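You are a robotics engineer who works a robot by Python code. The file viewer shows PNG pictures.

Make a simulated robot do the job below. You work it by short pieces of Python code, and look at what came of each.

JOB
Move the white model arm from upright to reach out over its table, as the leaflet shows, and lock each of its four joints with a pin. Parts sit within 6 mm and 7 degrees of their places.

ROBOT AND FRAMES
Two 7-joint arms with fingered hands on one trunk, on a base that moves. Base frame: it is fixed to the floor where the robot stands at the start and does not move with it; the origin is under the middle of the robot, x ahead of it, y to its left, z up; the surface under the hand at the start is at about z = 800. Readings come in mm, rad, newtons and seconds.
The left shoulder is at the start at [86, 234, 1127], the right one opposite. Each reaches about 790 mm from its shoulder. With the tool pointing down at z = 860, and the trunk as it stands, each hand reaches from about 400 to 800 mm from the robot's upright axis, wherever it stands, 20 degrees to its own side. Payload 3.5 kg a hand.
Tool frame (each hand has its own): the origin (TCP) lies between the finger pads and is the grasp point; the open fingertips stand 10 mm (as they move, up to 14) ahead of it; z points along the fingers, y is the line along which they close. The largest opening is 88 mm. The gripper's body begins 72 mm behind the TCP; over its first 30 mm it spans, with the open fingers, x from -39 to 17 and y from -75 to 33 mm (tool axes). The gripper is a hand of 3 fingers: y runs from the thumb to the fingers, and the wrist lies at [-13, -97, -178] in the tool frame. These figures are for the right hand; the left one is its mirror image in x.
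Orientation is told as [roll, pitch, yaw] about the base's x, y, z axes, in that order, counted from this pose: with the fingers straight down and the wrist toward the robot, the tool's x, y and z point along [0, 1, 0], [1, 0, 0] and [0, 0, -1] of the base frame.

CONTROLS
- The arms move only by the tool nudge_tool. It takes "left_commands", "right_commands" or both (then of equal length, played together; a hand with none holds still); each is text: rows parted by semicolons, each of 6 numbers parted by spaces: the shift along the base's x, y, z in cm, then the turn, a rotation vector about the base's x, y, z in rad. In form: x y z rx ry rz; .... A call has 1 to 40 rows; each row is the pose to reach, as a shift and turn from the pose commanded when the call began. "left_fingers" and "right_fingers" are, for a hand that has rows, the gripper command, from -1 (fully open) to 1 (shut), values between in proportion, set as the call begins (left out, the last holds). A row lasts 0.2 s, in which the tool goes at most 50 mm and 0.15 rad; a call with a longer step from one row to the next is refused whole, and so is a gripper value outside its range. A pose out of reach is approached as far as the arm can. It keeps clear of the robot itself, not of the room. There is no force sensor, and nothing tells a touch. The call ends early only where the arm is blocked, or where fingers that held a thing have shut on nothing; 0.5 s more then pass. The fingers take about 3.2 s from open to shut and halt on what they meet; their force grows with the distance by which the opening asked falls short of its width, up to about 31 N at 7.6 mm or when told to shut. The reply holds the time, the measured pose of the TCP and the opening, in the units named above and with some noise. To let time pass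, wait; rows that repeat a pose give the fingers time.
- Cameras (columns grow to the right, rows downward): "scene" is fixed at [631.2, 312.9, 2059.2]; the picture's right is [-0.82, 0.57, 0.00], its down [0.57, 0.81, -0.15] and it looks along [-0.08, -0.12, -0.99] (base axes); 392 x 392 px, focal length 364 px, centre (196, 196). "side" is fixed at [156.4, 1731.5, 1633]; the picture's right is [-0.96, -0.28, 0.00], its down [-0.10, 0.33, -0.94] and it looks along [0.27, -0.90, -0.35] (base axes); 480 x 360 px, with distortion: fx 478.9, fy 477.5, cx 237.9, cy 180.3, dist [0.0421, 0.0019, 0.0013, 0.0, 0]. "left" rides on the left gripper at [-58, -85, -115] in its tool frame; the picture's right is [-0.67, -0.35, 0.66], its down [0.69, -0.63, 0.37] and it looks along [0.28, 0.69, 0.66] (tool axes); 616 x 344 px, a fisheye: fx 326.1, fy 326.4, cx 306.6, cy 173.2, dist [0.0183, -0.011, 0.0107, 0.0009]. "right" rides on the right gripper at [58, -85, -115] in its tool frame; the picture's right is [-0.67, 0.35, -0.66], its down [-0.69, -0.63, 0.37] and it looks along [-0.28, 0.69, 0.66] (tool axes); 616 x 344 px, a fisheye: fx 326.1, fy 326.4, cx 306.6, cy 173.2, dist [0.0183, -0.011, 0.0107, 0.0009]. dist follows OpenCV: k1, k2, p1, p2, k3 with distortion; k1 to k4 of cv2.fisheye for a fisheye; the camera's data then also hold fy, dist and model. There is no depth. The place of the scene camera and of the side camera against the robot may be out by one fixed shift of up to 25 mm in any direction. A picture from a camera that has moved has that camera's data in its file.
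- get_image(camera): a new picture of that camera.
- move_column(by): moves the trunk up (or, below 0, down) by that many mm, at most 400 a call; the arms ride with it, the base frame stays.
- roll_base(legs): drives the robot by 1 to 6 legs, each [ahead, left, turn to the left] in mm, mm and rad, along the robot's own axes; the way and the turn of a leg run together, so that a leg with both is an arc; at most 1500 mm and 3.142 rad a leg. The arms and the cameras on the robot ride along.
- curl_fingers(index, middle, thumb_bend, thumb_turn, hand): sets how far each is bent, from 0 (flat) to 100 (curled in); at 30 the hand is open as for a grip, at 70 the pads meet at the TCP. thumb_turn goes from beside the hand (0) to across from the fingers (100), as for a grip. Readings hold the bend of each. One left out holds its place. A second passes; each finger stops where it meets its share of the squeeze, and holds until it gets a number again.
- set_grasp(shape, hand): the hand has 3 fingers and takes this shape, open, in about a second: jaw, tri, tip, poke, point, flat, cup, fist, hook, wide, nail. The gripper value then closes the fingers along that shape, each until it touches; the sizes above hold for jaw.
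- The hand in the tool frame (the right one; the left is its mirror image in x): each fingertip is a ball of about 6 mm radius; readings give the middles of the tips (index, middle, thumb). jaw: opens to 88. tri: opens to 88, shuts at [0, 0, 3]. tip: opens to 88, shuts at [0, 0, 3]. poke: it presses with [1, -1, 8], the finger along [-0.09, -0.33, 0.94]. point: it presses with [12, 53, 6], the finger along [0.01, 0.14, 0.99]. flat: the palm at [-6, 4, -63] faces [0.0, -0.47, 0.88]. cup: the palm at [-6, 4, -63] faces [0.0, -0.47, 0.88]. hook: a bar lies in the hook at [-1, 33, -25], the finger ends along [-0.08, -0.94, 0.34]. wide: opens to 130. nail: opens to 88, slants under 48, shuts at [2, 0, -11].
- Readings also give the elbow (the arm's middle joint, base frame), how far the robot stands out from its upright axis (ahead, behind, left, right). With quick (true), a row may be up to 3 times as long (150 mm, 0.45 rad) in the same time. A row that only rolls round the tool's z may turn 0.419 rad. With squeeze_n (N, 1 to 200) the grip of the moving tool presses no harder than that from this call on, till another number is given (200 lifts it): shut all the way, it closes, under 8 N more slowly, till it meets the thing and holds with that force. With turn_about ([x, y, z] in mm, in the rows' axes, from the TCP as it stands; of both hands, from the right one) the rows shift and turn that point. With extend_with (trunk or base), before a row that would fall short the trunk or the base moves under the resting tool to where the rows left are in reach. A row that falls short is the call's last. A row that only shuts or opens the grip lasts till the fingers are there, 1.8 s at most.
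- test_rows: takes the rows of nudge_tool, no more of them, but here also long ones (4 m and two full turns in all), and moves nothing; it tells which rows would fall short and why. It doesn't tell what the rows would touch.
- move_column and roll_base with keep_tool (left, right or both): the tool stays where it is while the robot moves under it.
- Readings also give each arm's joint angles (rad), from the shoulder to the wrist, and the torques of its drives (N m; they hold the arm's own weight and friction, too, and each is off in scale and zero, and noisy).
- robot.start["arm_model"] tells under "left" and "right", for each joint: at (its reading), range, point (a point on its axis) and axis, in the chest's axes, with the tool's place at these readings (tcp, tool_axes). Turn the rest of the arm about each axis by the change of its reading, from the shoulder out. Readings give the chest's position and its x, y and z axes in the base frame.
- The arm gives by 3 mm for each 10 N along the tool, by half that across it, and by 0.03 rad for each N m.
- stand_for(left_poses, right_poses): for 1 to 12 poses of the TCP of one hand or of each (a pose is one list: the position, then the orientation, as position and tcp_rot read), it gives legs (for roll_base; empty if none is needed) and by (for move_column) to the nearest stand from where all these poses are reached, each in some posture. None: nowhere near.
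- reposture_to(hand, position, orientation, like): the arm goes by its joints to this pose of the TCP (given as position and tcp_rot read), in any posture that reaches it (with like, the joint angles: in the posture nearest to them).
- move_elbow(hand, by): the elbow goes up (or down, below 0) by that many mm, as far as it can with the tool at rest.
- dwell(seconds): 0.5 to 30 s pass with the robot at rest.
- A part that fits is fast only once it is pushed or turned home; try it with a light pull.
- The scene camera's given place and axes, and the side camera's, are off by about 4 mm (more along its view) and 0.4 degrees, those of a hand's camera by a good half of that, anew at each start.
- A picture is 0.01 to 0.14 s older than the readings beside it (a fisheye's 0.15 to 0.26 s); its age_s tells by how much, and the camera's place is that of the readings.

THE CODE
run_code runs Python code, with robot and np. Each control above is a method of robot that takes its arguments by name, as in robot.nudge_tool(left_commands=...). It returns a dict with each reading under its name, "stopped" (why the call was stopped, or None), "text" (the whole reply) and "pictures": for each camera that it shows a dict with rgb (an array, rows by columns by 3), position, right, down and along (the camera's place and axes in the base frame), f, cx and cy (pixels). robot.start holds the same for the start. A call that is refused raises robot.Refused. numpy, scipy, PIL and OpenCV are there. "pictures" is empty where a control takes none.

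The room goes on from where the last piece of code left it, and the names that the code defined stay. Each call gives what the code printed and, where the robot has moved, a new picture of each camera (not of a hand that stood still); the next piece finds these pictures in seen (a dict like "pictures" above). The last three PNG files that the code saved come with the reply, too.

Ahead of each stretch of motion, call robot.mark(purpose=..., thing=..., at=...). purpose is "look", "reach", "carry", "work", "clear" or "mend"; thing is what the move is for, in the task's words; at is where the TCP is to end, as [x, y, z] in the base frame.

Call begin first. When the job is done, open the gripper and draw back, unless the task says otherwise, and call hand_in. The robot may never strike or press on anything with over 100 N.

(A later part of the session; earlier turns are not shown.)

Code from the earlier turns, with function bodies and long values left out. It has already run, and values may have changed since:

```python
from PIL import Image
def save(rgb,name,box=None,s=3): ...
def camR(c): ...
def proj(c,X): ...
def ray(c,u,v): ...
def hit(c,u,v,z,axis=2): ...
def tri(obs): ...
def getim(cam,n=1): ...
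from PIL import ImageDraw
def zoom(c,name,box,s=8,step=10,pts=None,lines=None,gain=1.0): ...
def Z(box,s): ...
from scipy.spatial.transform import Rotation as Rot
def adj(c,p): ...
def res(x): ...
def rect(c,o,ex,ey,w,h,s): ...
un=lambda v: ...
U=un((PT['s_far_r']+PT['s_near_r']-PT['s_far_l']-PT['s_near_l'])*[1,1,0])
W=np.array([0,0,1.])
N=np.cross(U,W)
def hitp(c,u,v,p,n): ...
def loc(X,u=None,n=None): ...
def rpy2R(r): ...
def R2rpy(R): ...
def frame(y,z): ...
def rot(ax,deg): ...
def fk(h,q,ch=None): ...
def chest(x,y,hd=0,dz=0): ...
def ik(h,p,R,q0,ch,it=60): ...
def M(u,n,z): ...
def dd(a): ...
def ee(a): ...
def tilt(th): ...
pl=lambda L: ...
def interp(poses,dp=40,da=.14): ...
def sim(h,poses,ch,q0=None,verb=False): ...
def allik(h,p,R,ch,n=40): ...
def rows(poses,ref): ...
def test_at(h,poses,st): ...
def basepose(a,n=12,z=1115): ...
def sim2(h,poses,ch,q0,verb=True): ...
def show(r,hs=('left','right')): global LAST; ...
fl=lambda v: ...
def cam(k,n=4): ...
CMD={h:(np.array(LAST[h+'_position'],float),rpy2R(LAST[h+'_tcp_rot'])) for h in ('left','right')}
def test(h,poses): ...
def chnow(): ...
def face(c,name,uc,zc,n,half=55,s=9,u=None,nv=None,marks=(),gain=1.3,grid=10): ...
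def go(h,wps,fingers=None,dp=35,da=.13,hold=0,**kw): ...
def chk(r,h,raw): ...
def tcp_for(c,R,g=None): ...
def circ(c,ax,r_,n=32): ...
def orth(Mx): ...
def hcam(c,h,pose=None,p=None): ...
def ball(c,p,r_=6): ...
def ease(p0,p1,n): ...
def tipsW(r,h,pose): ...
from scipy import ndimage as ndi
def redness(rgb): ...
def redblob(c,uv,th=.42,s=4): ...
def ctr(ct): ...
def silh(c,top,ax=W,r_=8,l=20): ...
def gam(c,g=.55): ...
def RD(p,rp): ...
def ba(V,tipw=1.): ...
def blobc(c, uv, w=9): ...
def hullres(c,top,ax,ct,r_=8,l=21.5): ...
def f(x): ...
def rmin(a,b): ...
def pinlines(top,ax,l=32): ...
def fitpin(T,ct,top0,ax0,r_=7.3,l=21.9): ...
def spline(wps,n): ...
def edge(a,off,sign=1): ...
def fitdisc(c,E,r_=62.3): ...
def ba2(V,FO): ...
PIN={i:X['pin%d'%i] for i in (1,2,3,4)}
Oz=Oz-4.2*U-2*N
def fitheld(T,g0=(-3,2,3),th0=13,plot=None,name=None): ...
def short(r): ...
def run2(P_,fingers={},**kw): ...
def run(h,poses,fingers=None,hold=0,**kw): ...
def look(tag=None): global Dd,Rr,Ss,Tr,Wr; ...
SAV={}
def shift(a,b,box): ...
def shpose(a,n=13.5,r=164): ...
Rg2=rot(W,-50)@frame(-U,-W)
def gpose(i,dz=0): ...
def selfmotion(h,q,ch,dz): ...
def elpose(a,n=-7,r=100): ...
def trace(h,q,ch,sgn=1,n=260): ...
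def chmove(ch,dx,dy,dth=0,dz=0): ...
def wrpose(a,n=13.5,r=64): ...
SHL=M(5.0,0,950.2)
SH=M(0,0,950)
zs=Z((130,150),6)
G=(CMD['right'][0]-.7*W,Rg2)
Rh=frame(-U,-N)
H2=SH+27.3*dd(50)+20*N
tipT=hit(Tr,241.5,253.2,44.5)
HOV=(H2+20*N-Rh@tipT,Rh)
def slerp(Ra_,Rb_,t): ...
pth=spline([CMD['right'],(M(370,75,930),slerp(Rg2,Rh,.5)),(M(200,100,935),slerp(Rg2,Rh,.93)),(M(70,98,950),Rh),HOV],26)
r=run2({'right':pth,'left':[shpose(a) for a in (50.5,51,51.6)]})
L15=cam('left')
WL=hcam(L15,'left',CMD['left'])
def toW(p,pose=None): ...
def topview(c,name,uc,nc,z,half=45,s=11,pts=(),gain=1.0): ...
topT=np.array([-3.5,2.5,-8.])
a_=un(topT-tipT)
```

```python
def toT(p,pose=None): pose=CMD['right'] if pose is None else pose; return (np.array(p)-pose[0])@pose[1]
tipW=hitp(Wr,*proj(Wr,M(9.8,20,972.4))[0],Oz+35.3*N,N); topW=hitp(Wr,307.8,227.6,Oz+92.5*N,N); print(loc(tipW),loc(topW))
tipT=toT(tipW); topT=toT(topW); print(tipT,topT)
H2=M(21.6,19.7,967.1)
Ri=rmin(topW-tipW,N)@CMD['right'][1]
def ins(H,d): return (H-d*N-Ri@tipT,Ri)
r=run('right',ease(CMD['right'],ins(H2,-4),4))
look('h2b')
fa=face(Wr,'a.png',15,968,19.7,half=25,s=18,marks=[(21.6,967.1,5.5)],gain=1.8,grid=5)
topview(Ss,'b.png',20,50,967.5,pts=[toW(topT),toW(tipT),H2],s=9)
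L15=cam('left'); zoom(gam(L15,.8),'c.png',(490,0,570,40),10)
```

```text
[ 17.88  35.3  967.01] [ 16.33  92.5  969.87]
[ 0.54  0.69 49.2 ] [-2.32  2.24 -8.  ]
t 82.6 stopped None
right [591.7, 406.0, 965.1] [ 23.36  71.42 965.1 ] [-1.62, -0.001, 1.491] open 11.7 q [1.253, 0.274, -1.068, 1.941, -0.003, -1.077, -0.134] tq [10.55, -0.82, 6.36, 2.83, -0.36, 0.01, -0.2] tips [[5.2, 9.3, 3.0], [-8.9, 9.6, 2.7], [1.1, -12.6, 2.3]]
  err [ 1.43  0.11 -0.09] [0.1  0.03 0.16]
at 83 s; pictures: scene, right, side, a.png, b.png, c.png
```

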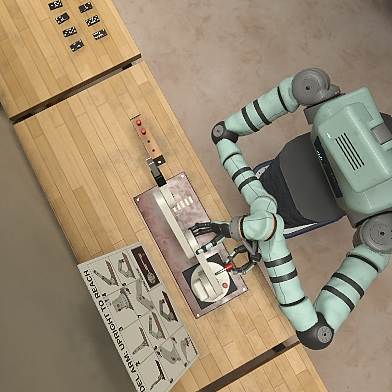

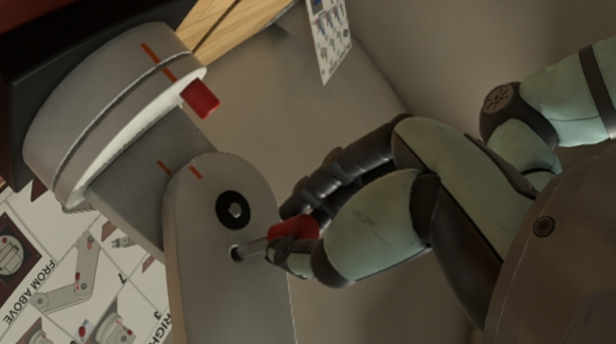

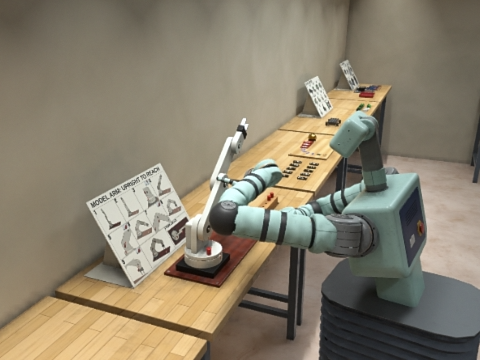

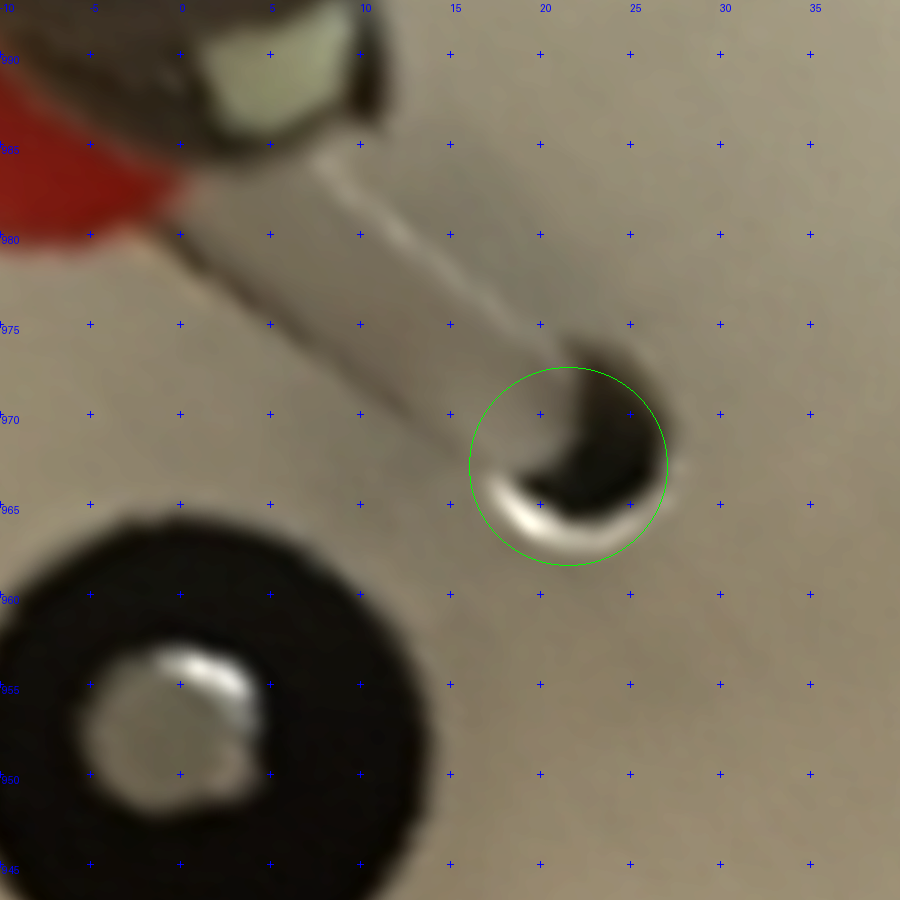

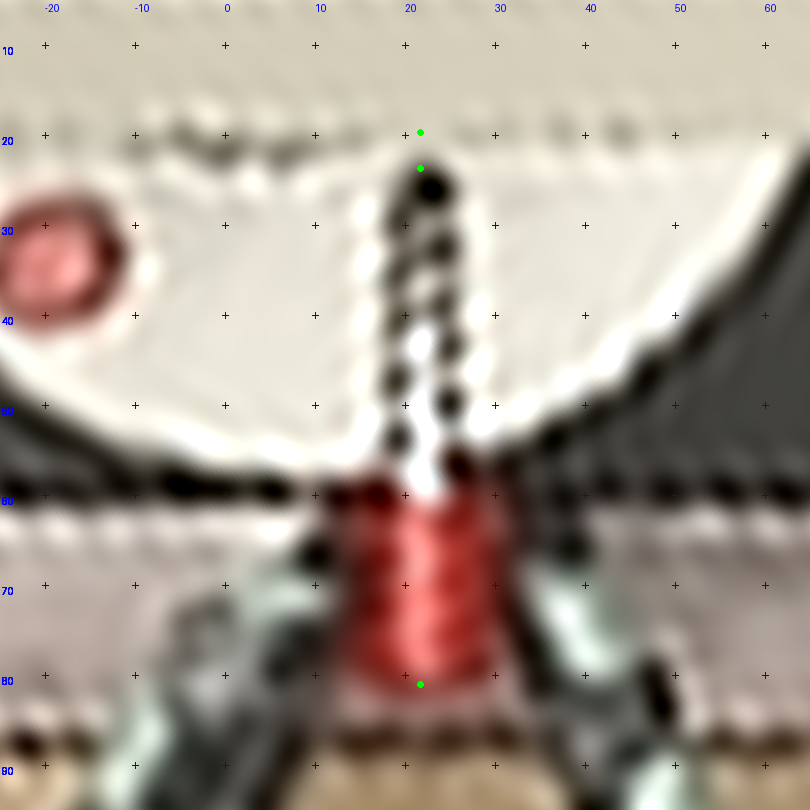

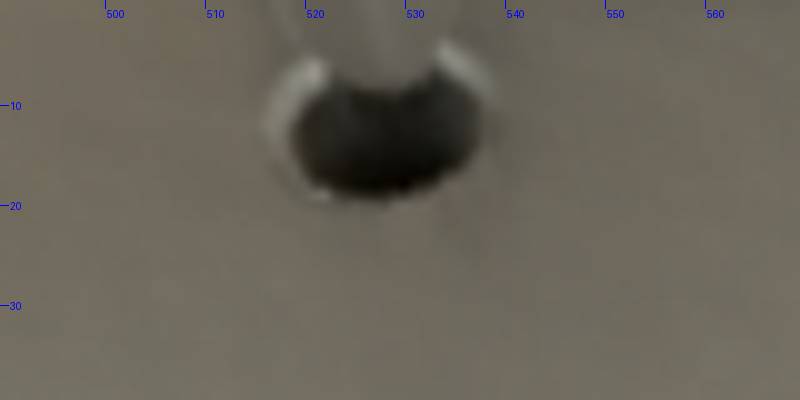

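```python
H2=M(21.8,19.7,967.9)
r=run('right',[ins(H2,d) for d in (-2,1,4,8,12,16,19,22,25,28)])
look('h2c')
print(shift(SAV['h2b'][0],Rr,(285,214,318,236)))
zoom(gam(Wr,.6),'a.png',(210,195,335,280),9,lines=[circ(H2,N,5.5)])
topview(Ss,'b.png',20,50,967.5,pts=[toW(topT),toW(tipT),H2],s=9)
```

```text
t 85.1 stopped None
right [622.4, 402.9, 965.0] [ 23.08  40.57 965.  ] [-1.62, -0.001, 1.491] open 12.7 q [1.295, 0.279, -1.052, 1.834, -0.016, -0.97, -0.134] tq [10.81, -0.73, 6.51, 3.11, -0.45, 0.07, -0.21] tips [[5.2, 9.3, 3.0], [-10.8, 11.0, 2.3], [0.5, -12.3, 1.5]]
  err [ 0.34  0.71 -0.99] [0.1  0.03 0.16]
(array([0.15, 0.59]), 0.935)
at 85 s; pictures: scene, right, side, a.png, b.png
```

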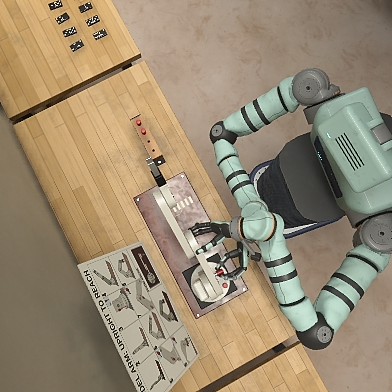

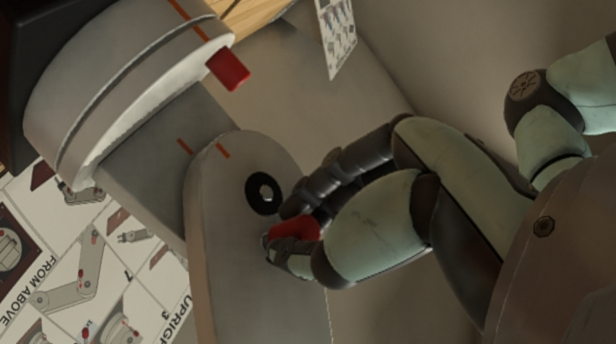

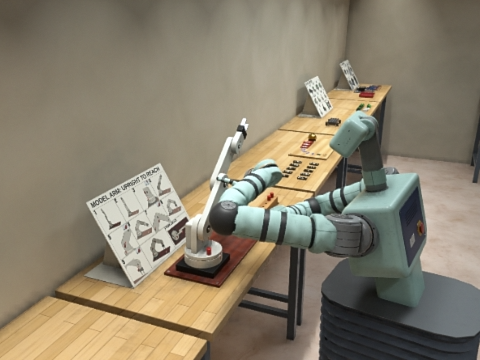

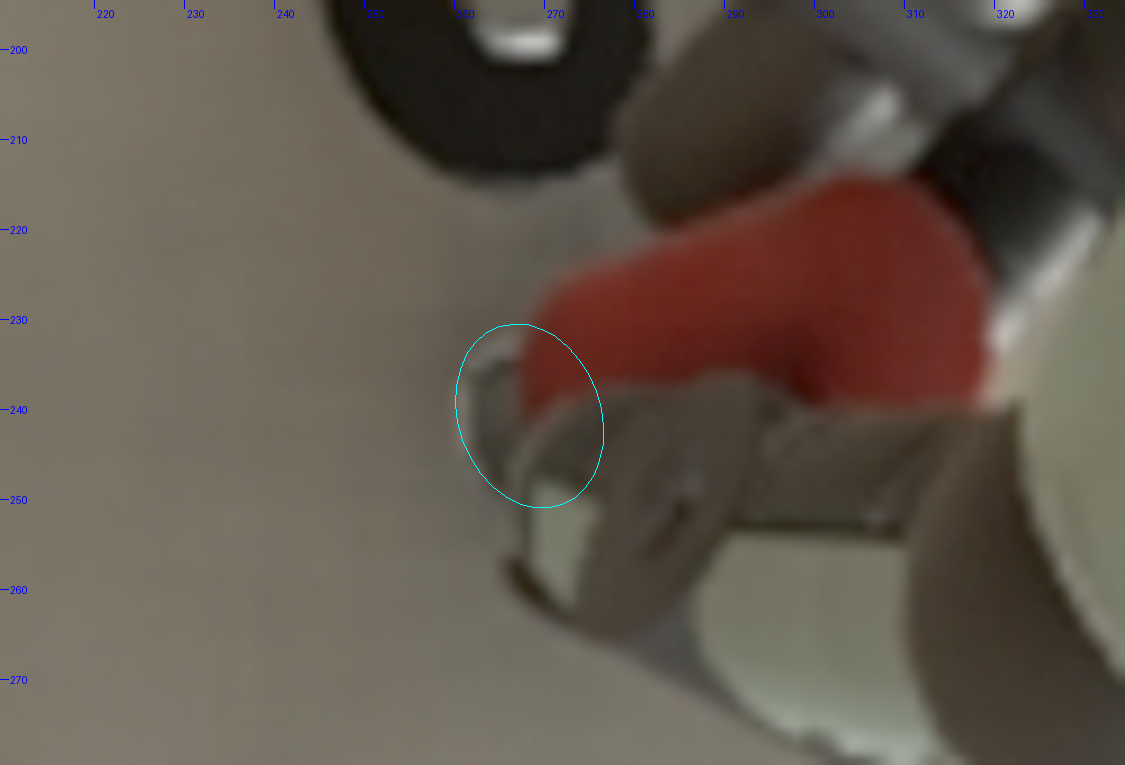

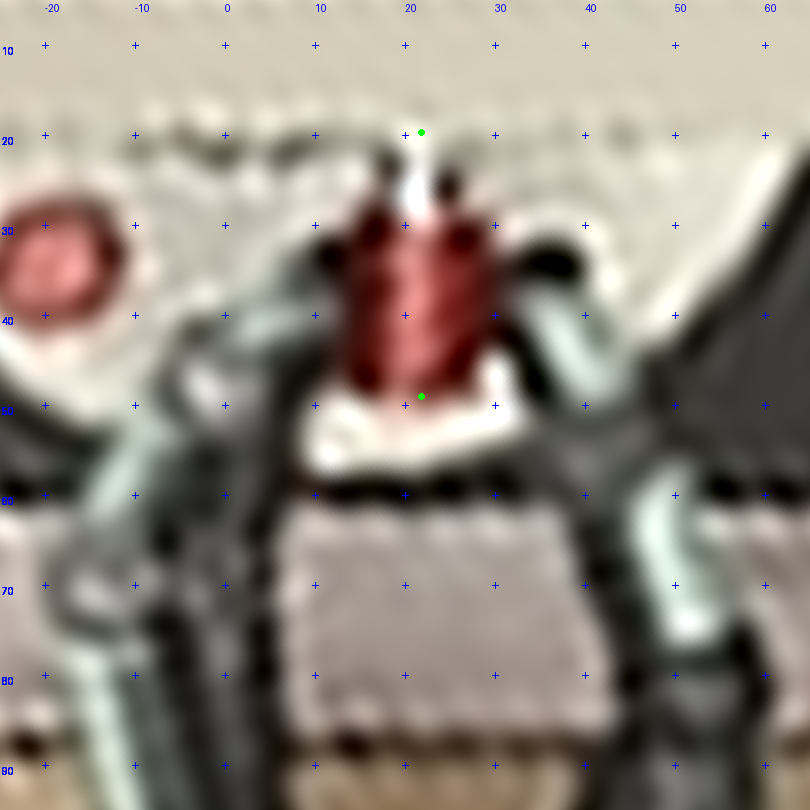

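```python
robot.mark(purpose='work',thing='second pin, press home',at=fl(ins(H2,38.5)[0]))
r=run('right',[ins(H2,d) for d in (30.5,33,35.5,37.5,38.7)])
look('h2d')
print(shift(SAV['h2c'][0],Rr,(285,214,318,236)))
topview(Ss,'a.png',20,50,967.5,pts=[toW(topT),H2],s=9)
L15=cam('left'); zoom(gam(L15,.8),'b.png',(480,0,590,50),9)
```

```text
t 86.3 stopped None
right [629.8, 400.6, 965.7] [ 24.55  32.96 965.7 ] [-1.62, -0.003, 1.491] open 12.0 q [1.306, 0.283, -1.049, 1.801, -0.019, -0.937, -0.136] tq [11.63, -0.06, 7.51, 1.61, -0.79, -0.23, -0.27] tips [[5.2, 9.3, 3.0], [-10.8, 11.0, 2.3], [0.7, -11.0, 2.2]]
  err [-2.9  -0.42 -0.29] [0.21 0.02 0.16]
(array([ 0.73, -0.28]), 0.953)
at 86 s; pictures: scene, right, side, a.png, b.png
```

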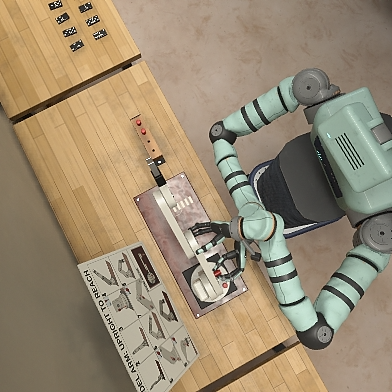

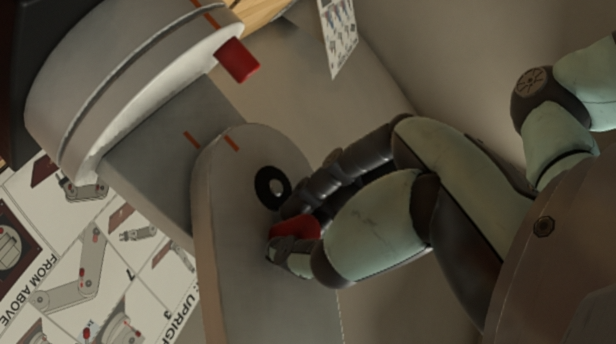

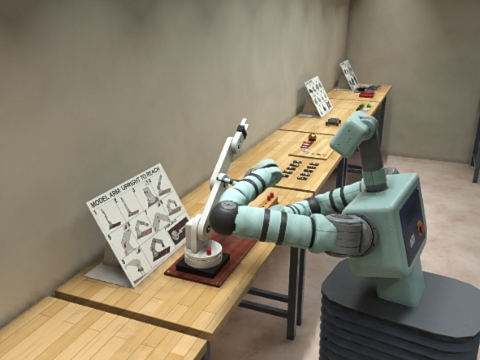

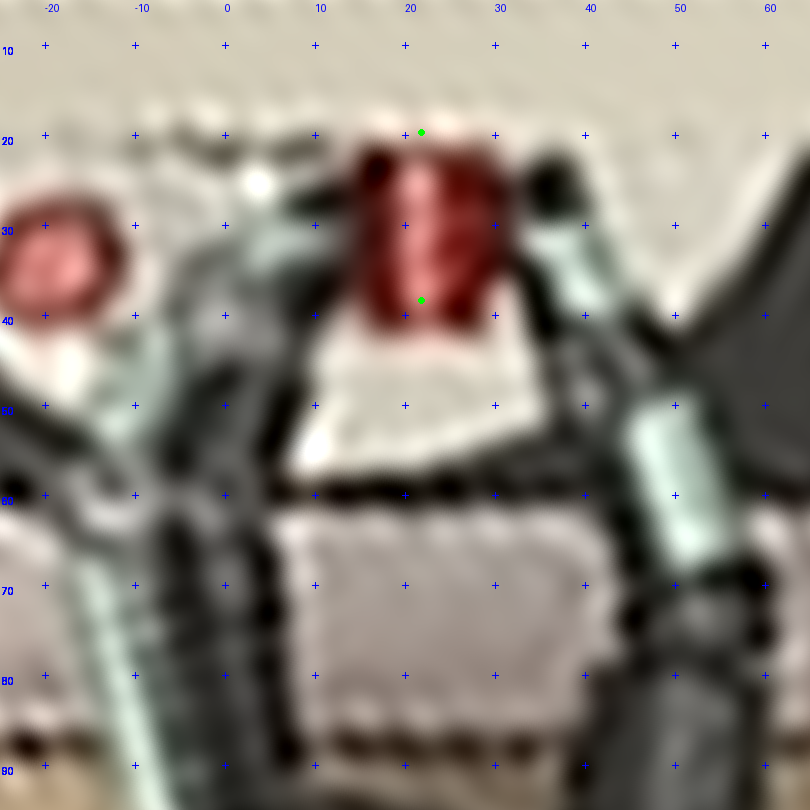

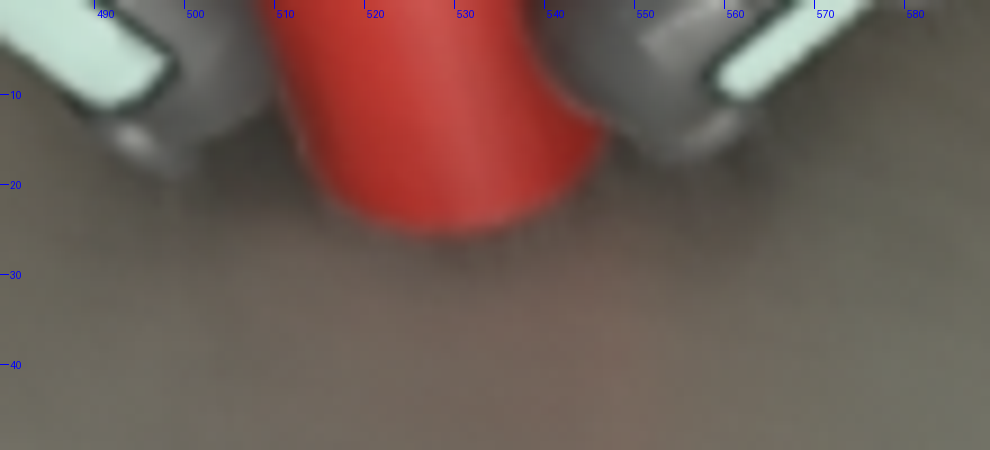

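```python
ELL=SHL+171*dd(50.8)
def elpose(a,n=-8.5,r=95): return (ELL+r*dd(a)+n*N,frame(ee(a),-N))
RB=(ins(H2,-12)[0]+10*U-4*W,Ri)
robot.mark(purpose='clear',thing='second pin and upper link',at=fl(RB[0]))
LB=(SHL+178*dd(51.2)+40*N,frame(ee(51.2),-N))
r=run2({'right':[ins(H2,37.5),ins(H2,36.5),ins(H2,36),ins(H2,35.5)]+spline([ins(H2,35.5),ins(H2,12),RB],6),
        'left':[CMD['left']]*5+spline([CMD['left'],shpose(51.4,32,166),LB],5)},{'right':0.25,'left':-1})
look('h2e'); L16=cam('left')
topview(Ss,'a.png',20,50,967.5,pts=[H2,H2+22*N],s=8)
WL=hcam(L16,'left',CMD['left']); e_=loc(ELL); g_=loc(elpose(50.7)[0])
fa=face(WL,'b.png',150,1070,19.5,half=70,s=7,marks=[(e_[0],e_[2],11),(e_[0],e_[2],36)])
zoom(Ss,'c.png',(135,150,175,200),14,pts=[SH+11*N+444*dd(50)+s_*16*ee(50) for s_ in (1,-1)])
```

```text
t 88.7 stopped None
right [579.9, 395.5, 960.6] [ 35.08  82.   960.6 ] [-1.62, -0.003, 1.491] open 32.5 q [1.227, 0.302, -1.073, 1.995, -0.007, -1.096, -0.134] tq [9.89, -1.36, 6.12, 2.54, -0.4, 0.0, -0.16] tips [[4.3, 22.0, 3.3], [-9.0, 22.5, 3.2], [0.1, -23.6, 2.9]]
  err [-1.31 -1.13 -1.39] [0.21 0.02 0.16]
t 88.7 stopped None
left [610.1, 285.4, 1062.1] [ 141.22   39.93 1062.1 ] [1.566, 0.899, -1.685] open 81.8 q [1.843, 0.979, -1.105, 2.222, 1.321, -1.738, -0.407] tq [12.42, 3.54, 6.24, -0.91, -0.55, -0.1, -0.02] tips [[-5.0, 49.7, 1.9], [8.6, 50.2, 1.9], [-0.5, -49.1, 0.4]]
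  err [0.34 2.48 0.36] [ 0.33  0.14 -0.04]
at 94 s; pictures: scene, right, left, side, a.png, b.png, c.png
```

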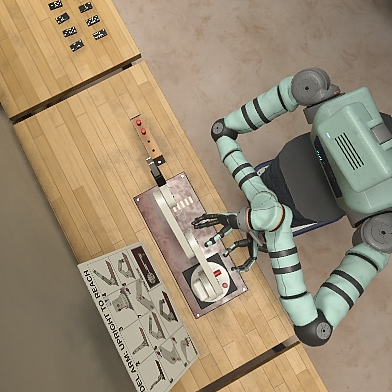

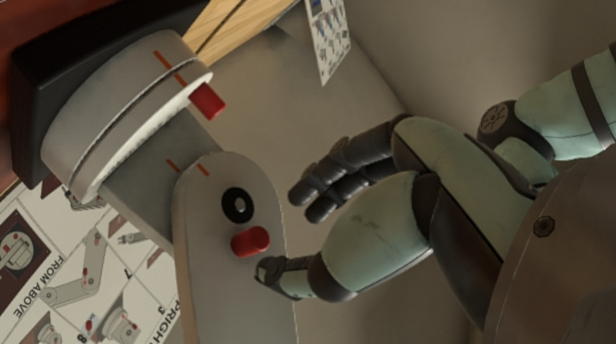

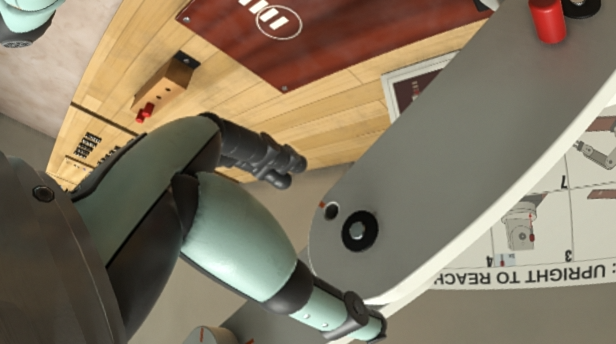

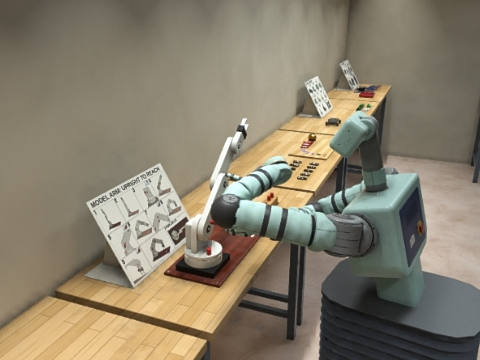

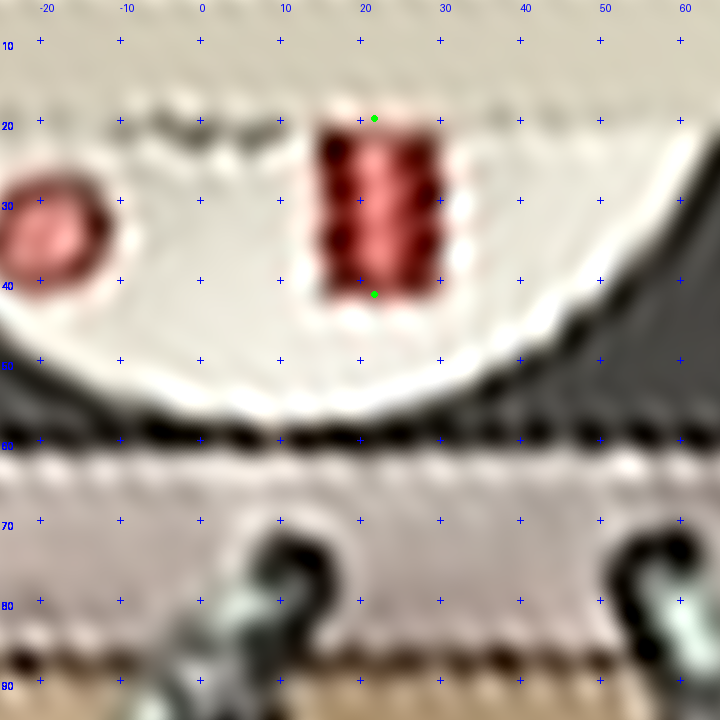

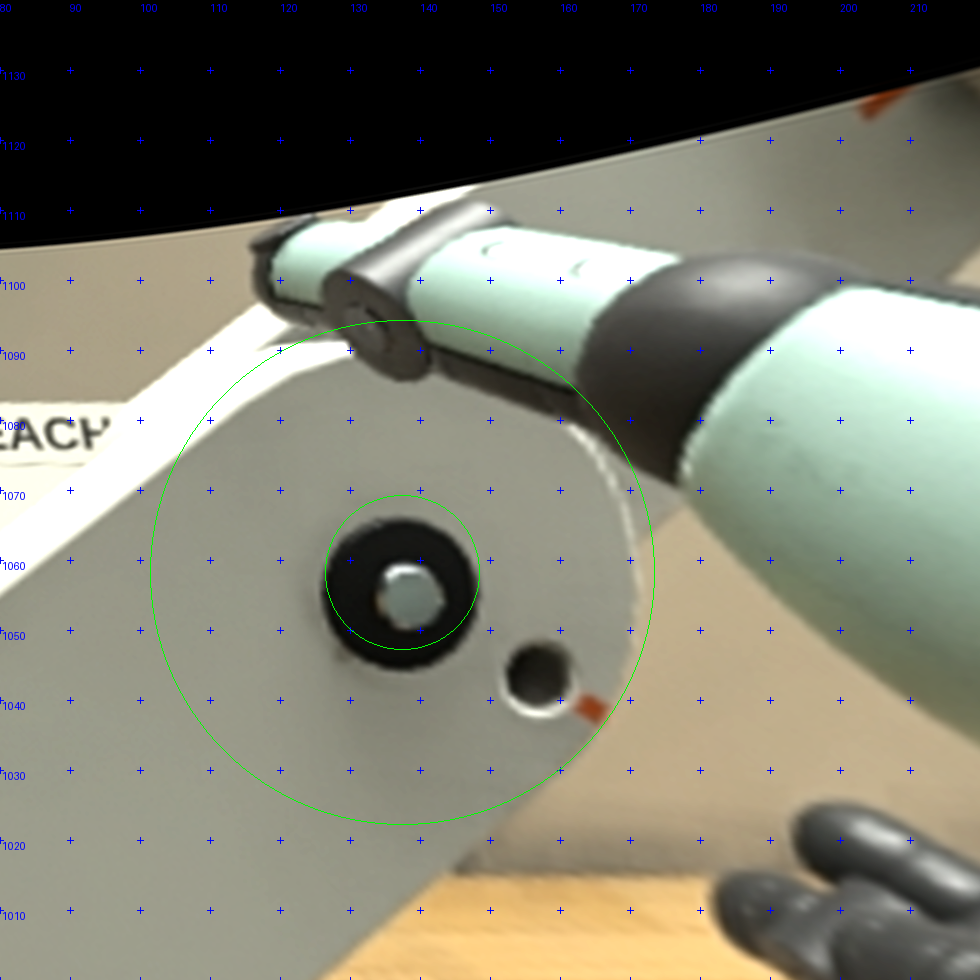

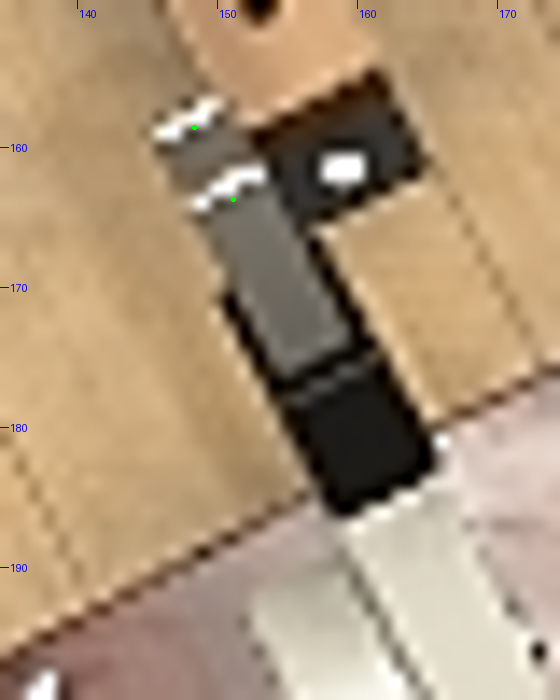

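```python
ELL=M(136,0,1055.8)
robot.mark(purpose='reach',thing='model arm forearm link, and third pin',at=fl(elpose(50.8)[0]))
RPa=spline([CMD['right'],(M(200,98,935),slerp(Rg2,Rh,.93)),(M(380,75,930),slerp(Rg2,Rh,.5)),gpose(3,50)],24)
LPa=spline([CMD['left'],elpose(50.8,38,70),elpose(50.8,22,93),elpose(50.8)],12)
r=run2({'right':RPa+ease(gpose(3,50),gpose(3,-.7),6),'left':LPa},{'left':-1})
look('g3'); L17=cam('left'); WL=hcam(L17,'left',CMD['left']); e_=loc(ELL); g_=loc(elpose(50.8)[0])
fa=face(WL,'a.png',180,1080,19.5,half=75,s=6,marks=[(e_[0],e_[2],11),(e_[0],e_[2],36)])
fa=face(WL,'b.png',190,1100,-2,half=75,s=6,marks=[(g_[0],g_[2],30)])
zoom(gam(Wr,.8),'c.png',(230,180,340,300),6,lines=[circ(PIN[3]+(0-dz)*W,W,7.7) for dz in (0,21)])
eangs=[50.8+(120.8-50.8)*(.35*t+.65*(3*t*t-2*t**3)) for t in np.linspace(0,1,19)[1:]]
print(test('left',[elpose(a) for a in eangs]))
```

```text
t 101.6 stopped None
right [565.8, -121.9, 854.0] [550.92  39.38 854.  ] [0.0, 0.001, 0.59] open 32.5 q [1.243, 1.325, -0.906, 1.372, 2.218, -1.192, -0.305] tq [10.65, 7.41, 6.96, 0.31, 0.24, 0.25, -0.13] tips [[4.3, 22.0, 3.3], [-9.0, 22.5, 3.2], [0.1, -23.6, 2.9]]
  err [ 1.33 -1.2   0.4 ] [-0.03  0.05  0.09]
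t 101.6 stopped None
left [651.7, 211.9, 1116.4] [ 209.72   -9.46 1116.4 ] [1.571, 0.887, -1.681] open 81.8 q [1.957, 0.77, -1.08, 1.829, 1.337, -1.66, -0.609] tq [14.82, 4.45, 6.54, -1.06, -0.54, -0.09, 0.04] tips [[-5.0, 49.7, 1.9], [8.6, 50.2, 1.9], [-0.5, -49.1, 0.4]]
  err [ 0.95 -0.21  0.56] [ 0.02 -0.01 -0.04]
every row is in reach
at 108 s; pictures: scene, right, left, side, a.png, b.png, c.png
```

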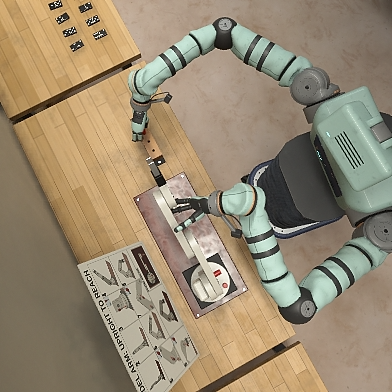

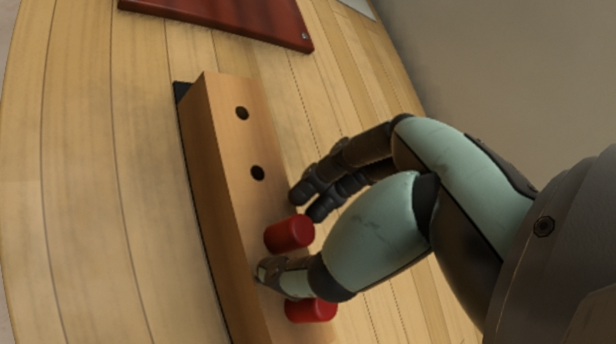

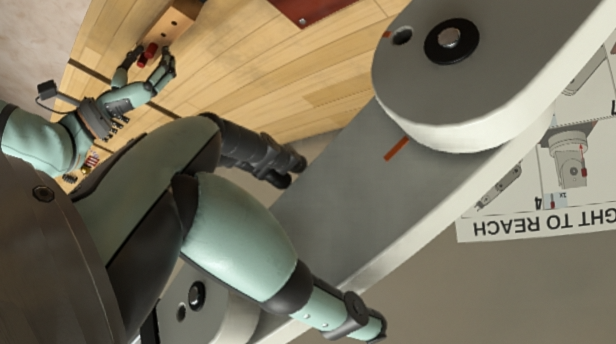

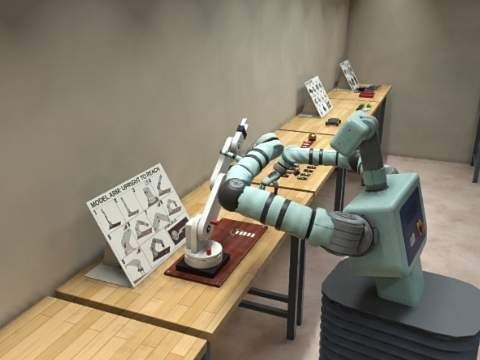

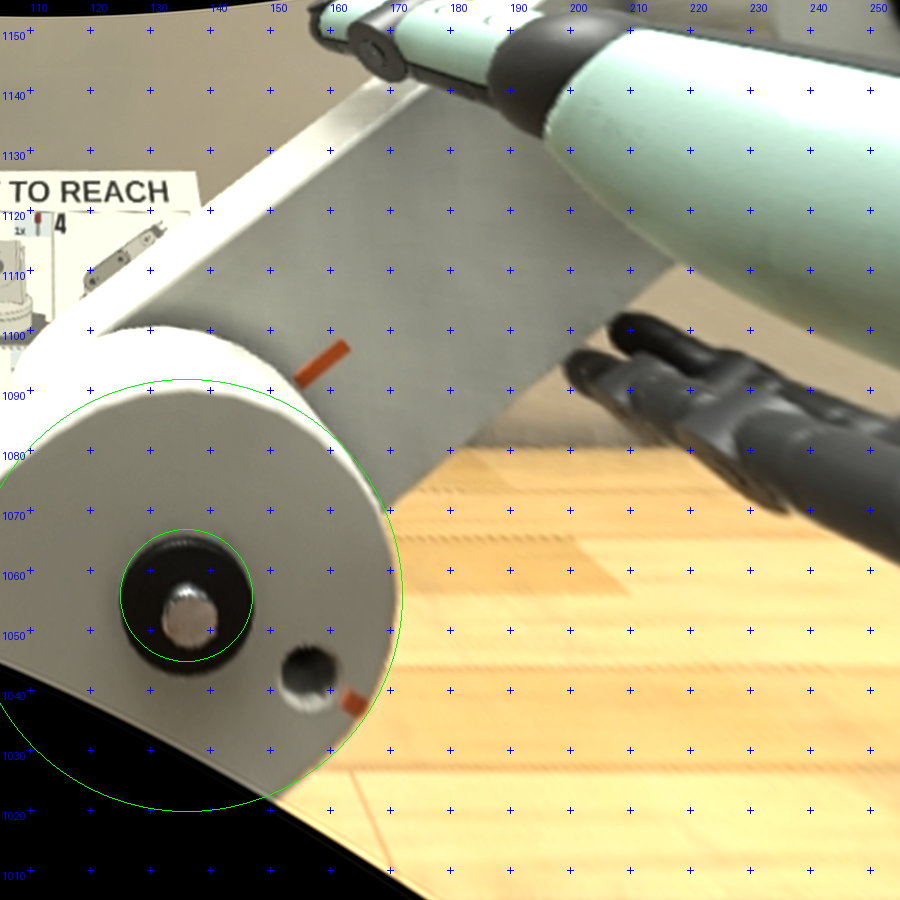

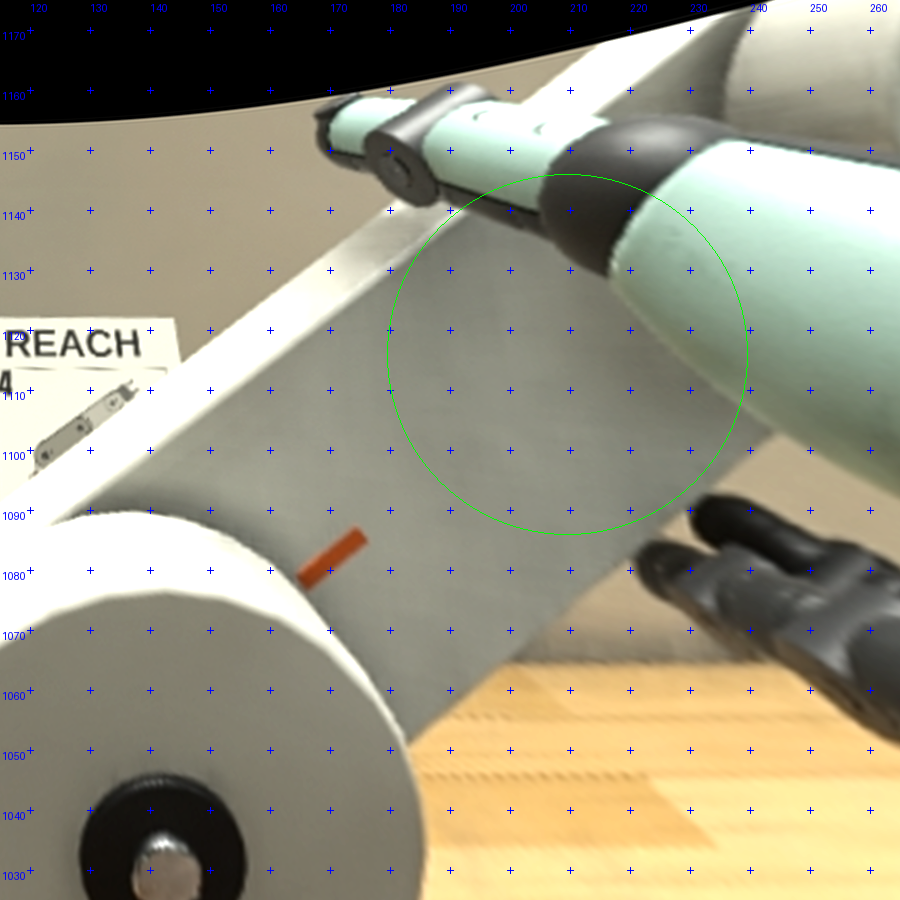

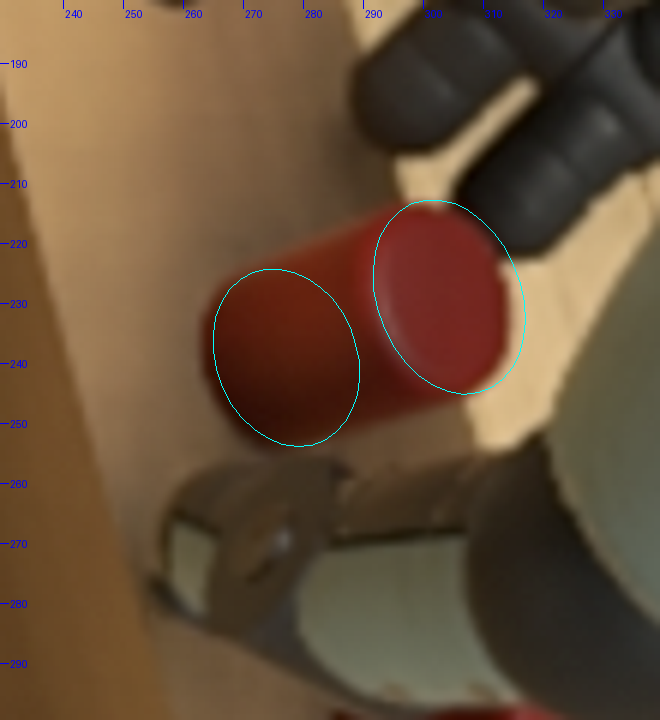

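```python
ELL0=M(135.8,0,1054.6); ELL=ELL0.copy()
robot.mark(purpose='work',thing='model arm elbow joint',at=fl(elpose(120.3)[0]))
r=run('left',[elpose(51.1)],fingers=1,hold=5,squeeze_n=25)
assert 48<r['left_opening']<66
pth=[]
for t in np.linspace(0,1,19)[1:]:
    s_=.35*t+.65*(3*t*t-2*t**3); ELL=ELL0-2.2*s_*ee(50); pth.append(elpose(51.1+(120.3-51.1)*s_))
r=run('left',pth)
def lookL():
    global WL
    WL=hcam(cam('left'),'left',CMD['left'])
look(); lookL(); e_=loc(ELL)
fa=face(WL,'a.png',150,1045,19.5,half=45,s=11,marks=[(e_[0],e_[2],11),(e_[0],e_[2],35)],gain=1.1)
fb=face(WL,'b.png',160,1040,-2,half=45,s=11,gain=1.1)
zoom(Dd,'c.png',(180,160,280,260),9,lines=[[SH+20*N,SH+20*N+171*dd(50),SH+20*N+171*dd(50)+273*dd(120)]])
```

```text
t 110.3 stopped None
left [651.8, 211.7, 1115.6] [ 209.91   -9.59 1115.6 ] [1.571, 0.889, -1.68] open 56.8 q [1.955, 0.773, -1.082, 1.834, 1.335, -1.66, -0.607] tq [14.01, 3.59, 6.45, -0.65, -0.51, 0.0, 0.04] tips [[-5.4, 33.5, 2.9], [8.9, 33.4, 3.2], [-1.6, -35.0, 2.9]]
  err [ 1.06 -0.29  1.34] [-0.16  0.01  0.02]
t 114.2 stopped None
left [651.0, 203.4, 1007.4] [ 218.25   -9.7  1007.4 ] [-1.568, 1.053, 1.465] open 51.1 q [2.124, 0.415, -1.564, 1.525, 1.78, -2.258, -0.937] tq [17.89, 9.69, 5.03, -2.71, -1.07, -2.21, -0.04] tips [[-3.6, 34.1, 2.6], [9.7, 33.1, 3.0], [1.3, -35.8, 2.5]]
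  err [ 0.99 -1.96 -0.96] [-0.62  0.15  0.08]
at 114 s; pictures: scene, left, side, a.png, b.png, c.png
```

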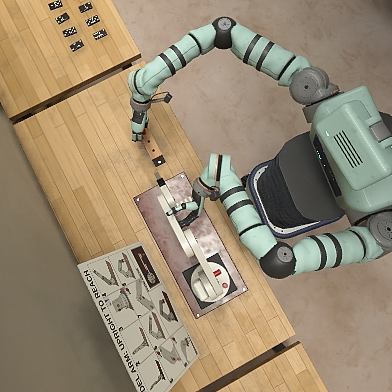

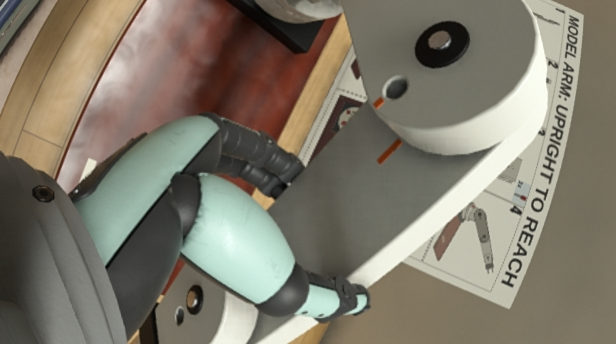

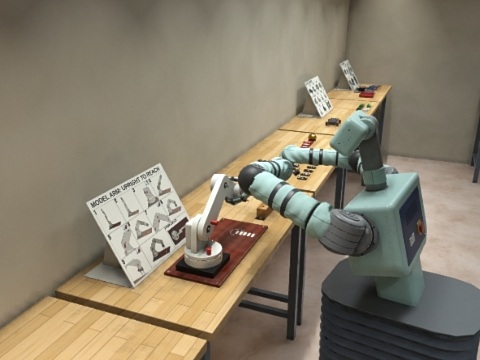

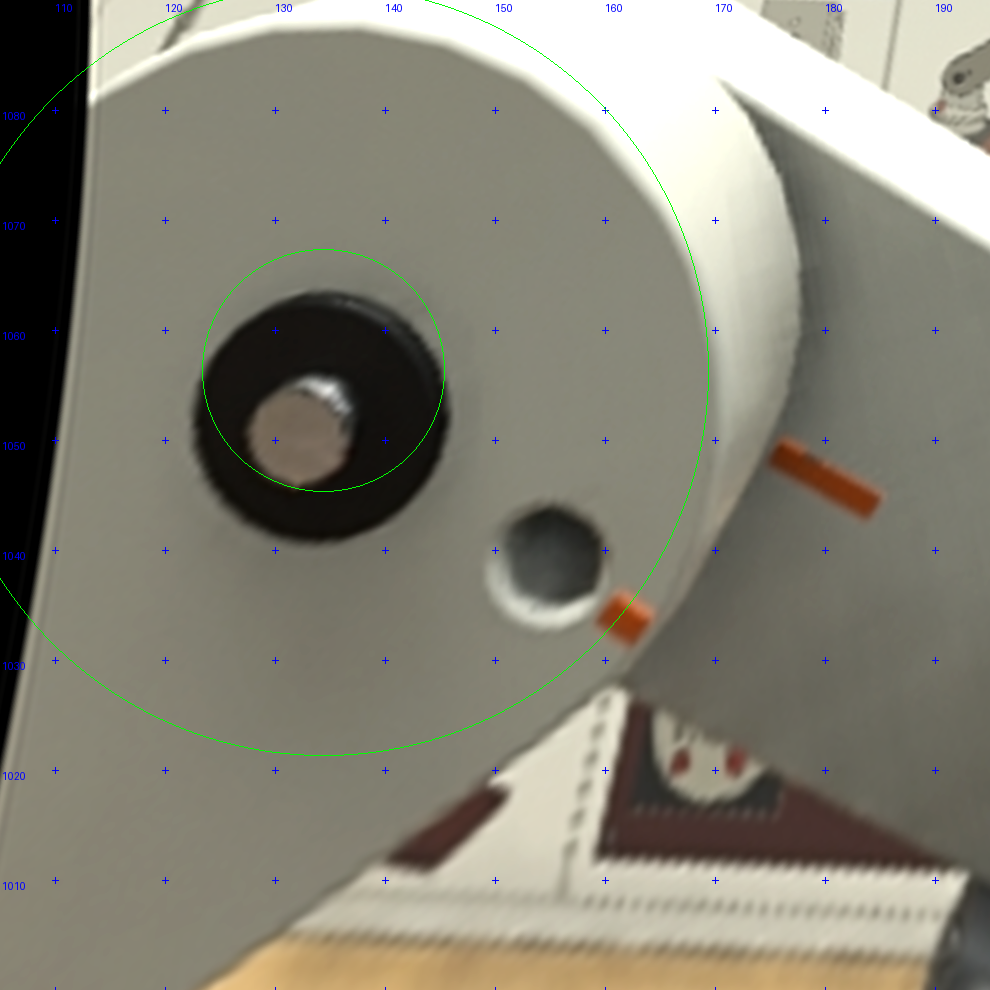

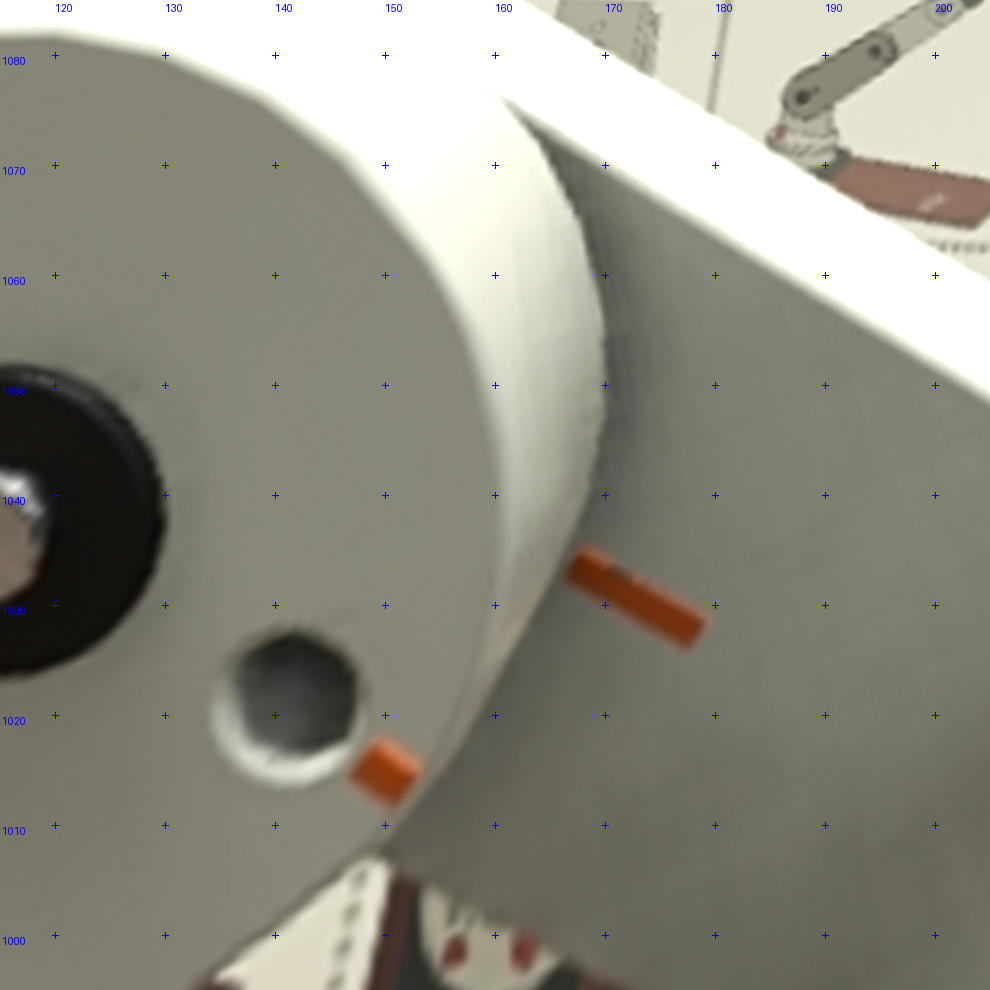

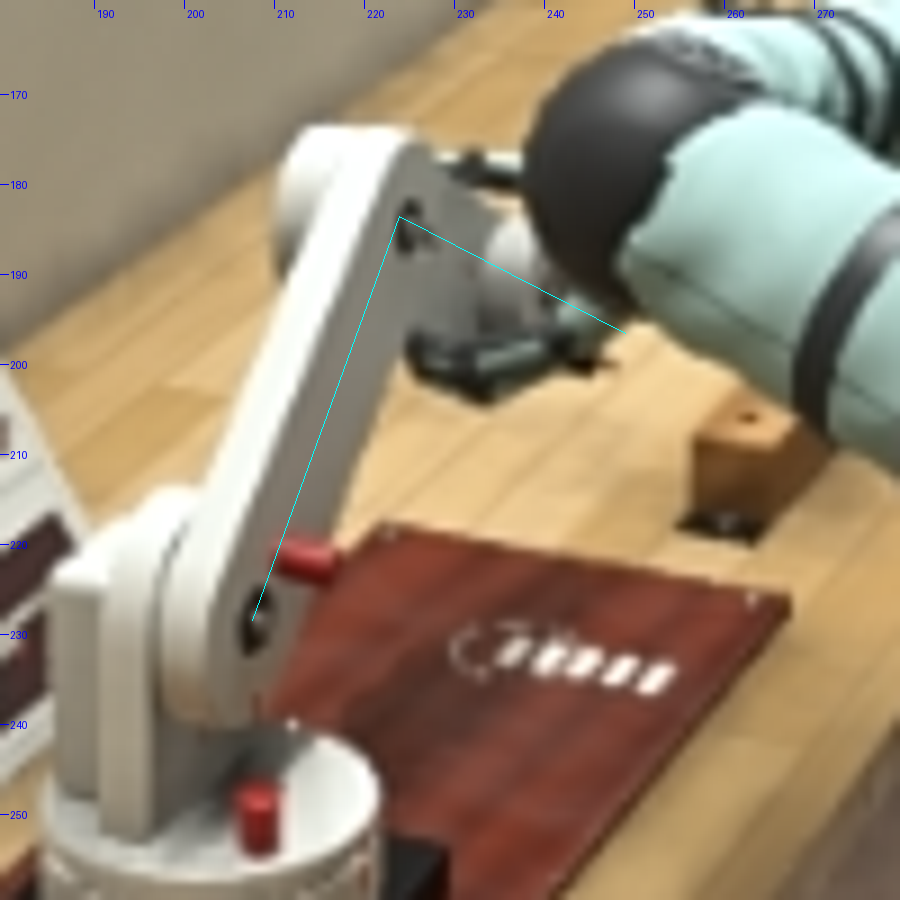

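```python
def samp(c,Pw,ch=None):
    uv=proj(c,Pw); g=c['rgb'].astype(float); return np.stack([ndi.map_coordinates(g[...,k],[uv[:,1],uv[:,0]],order=1,mode='nearest') for k in range(3)],1)
def edgeang(c,hub,a,n,rs,e0,w=6):
    out=[]; es=np.arange(-w,w,.2)
    for r_ in rs:
        v=samp(c,hub+n*N+r_*dd(a)+(e0+es)[:,None]*ee(a)); g=np.linalg.norm(ndi.gaussian_filter1d(v,2,axis=0,order=1),axis=1); k=np.argmax(g); m=(abs(es-es[k])<1.2); out.append(e0+(es[m]*g[m]**2).sum()/(g[m]**2).sum())
    p=np.polyfit(rs,out,1); return round(a+np.degrees(np.arctan(p[0])),2),round(p[1],1),round(np.std(np.polyval(p,rs)-out),2)
hub=M(134.5,0,1052.6)
print('fore up',edgeang(WL,hub,121,-2,np.arange(18,75,2.),-31,4),'low',edgeang(WL,hub,121,-2,np.arange(42,95,2.),31,4))
W17=hcam(L17,'left',(M(136,0,1055.8)+95*dd(50.8)-8.5*N,frame(ee(50.8),-N)))
print('before: fore up',edgeang(W17,ELL0,51,-2,np.arange(18,75,2.),-31,4),'low',edgeang(W17,ELL0,51,-2,np.arange(42,95,2.),33,4))
print('upper link in side cam, before/after', shift(SAV['g3'][3],Dd,(205,188,220,204)))
fa=face(WL,'a.png',170,1030,-2,half=80,s=6.5,gain=1.1)
im=Image.new('RGB',(1120,900))
for i,c in enumerate((SAV['g3'][3],Dd)):
    zoom(c,'t.jpg',(195,170,235,235),14,pts=[SH+21*N,SH+21*N+171*dd(50)]); im.paste(Image.open('t.jpg'),(560*i,0))
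im.save('b.png')
topview(Ss,'c.png',230,0,950,half=170,s=3,pts=[SH+11*N+171*dd(50)+273*dd(120)+s_*16*ee(120) for s_ in (1,-1)])
```

```text
fore up (np.float64(119.71), np.float64(-31.8), np.float64(0.88)) low (np.float64(117.35), np.float64(35.3), np.float64(1.41))
before: fore up (np.float64(50.73), np.float64(-31.4), np.float64(1.12)) low (np.float64(51.28), np.float64(32.4), np.float64(1.38))
upper link in side cam, before/after (array([-0.44,  2.22]), 0.977)
at 114 s; pictures: a.png, b.png, c.png
```

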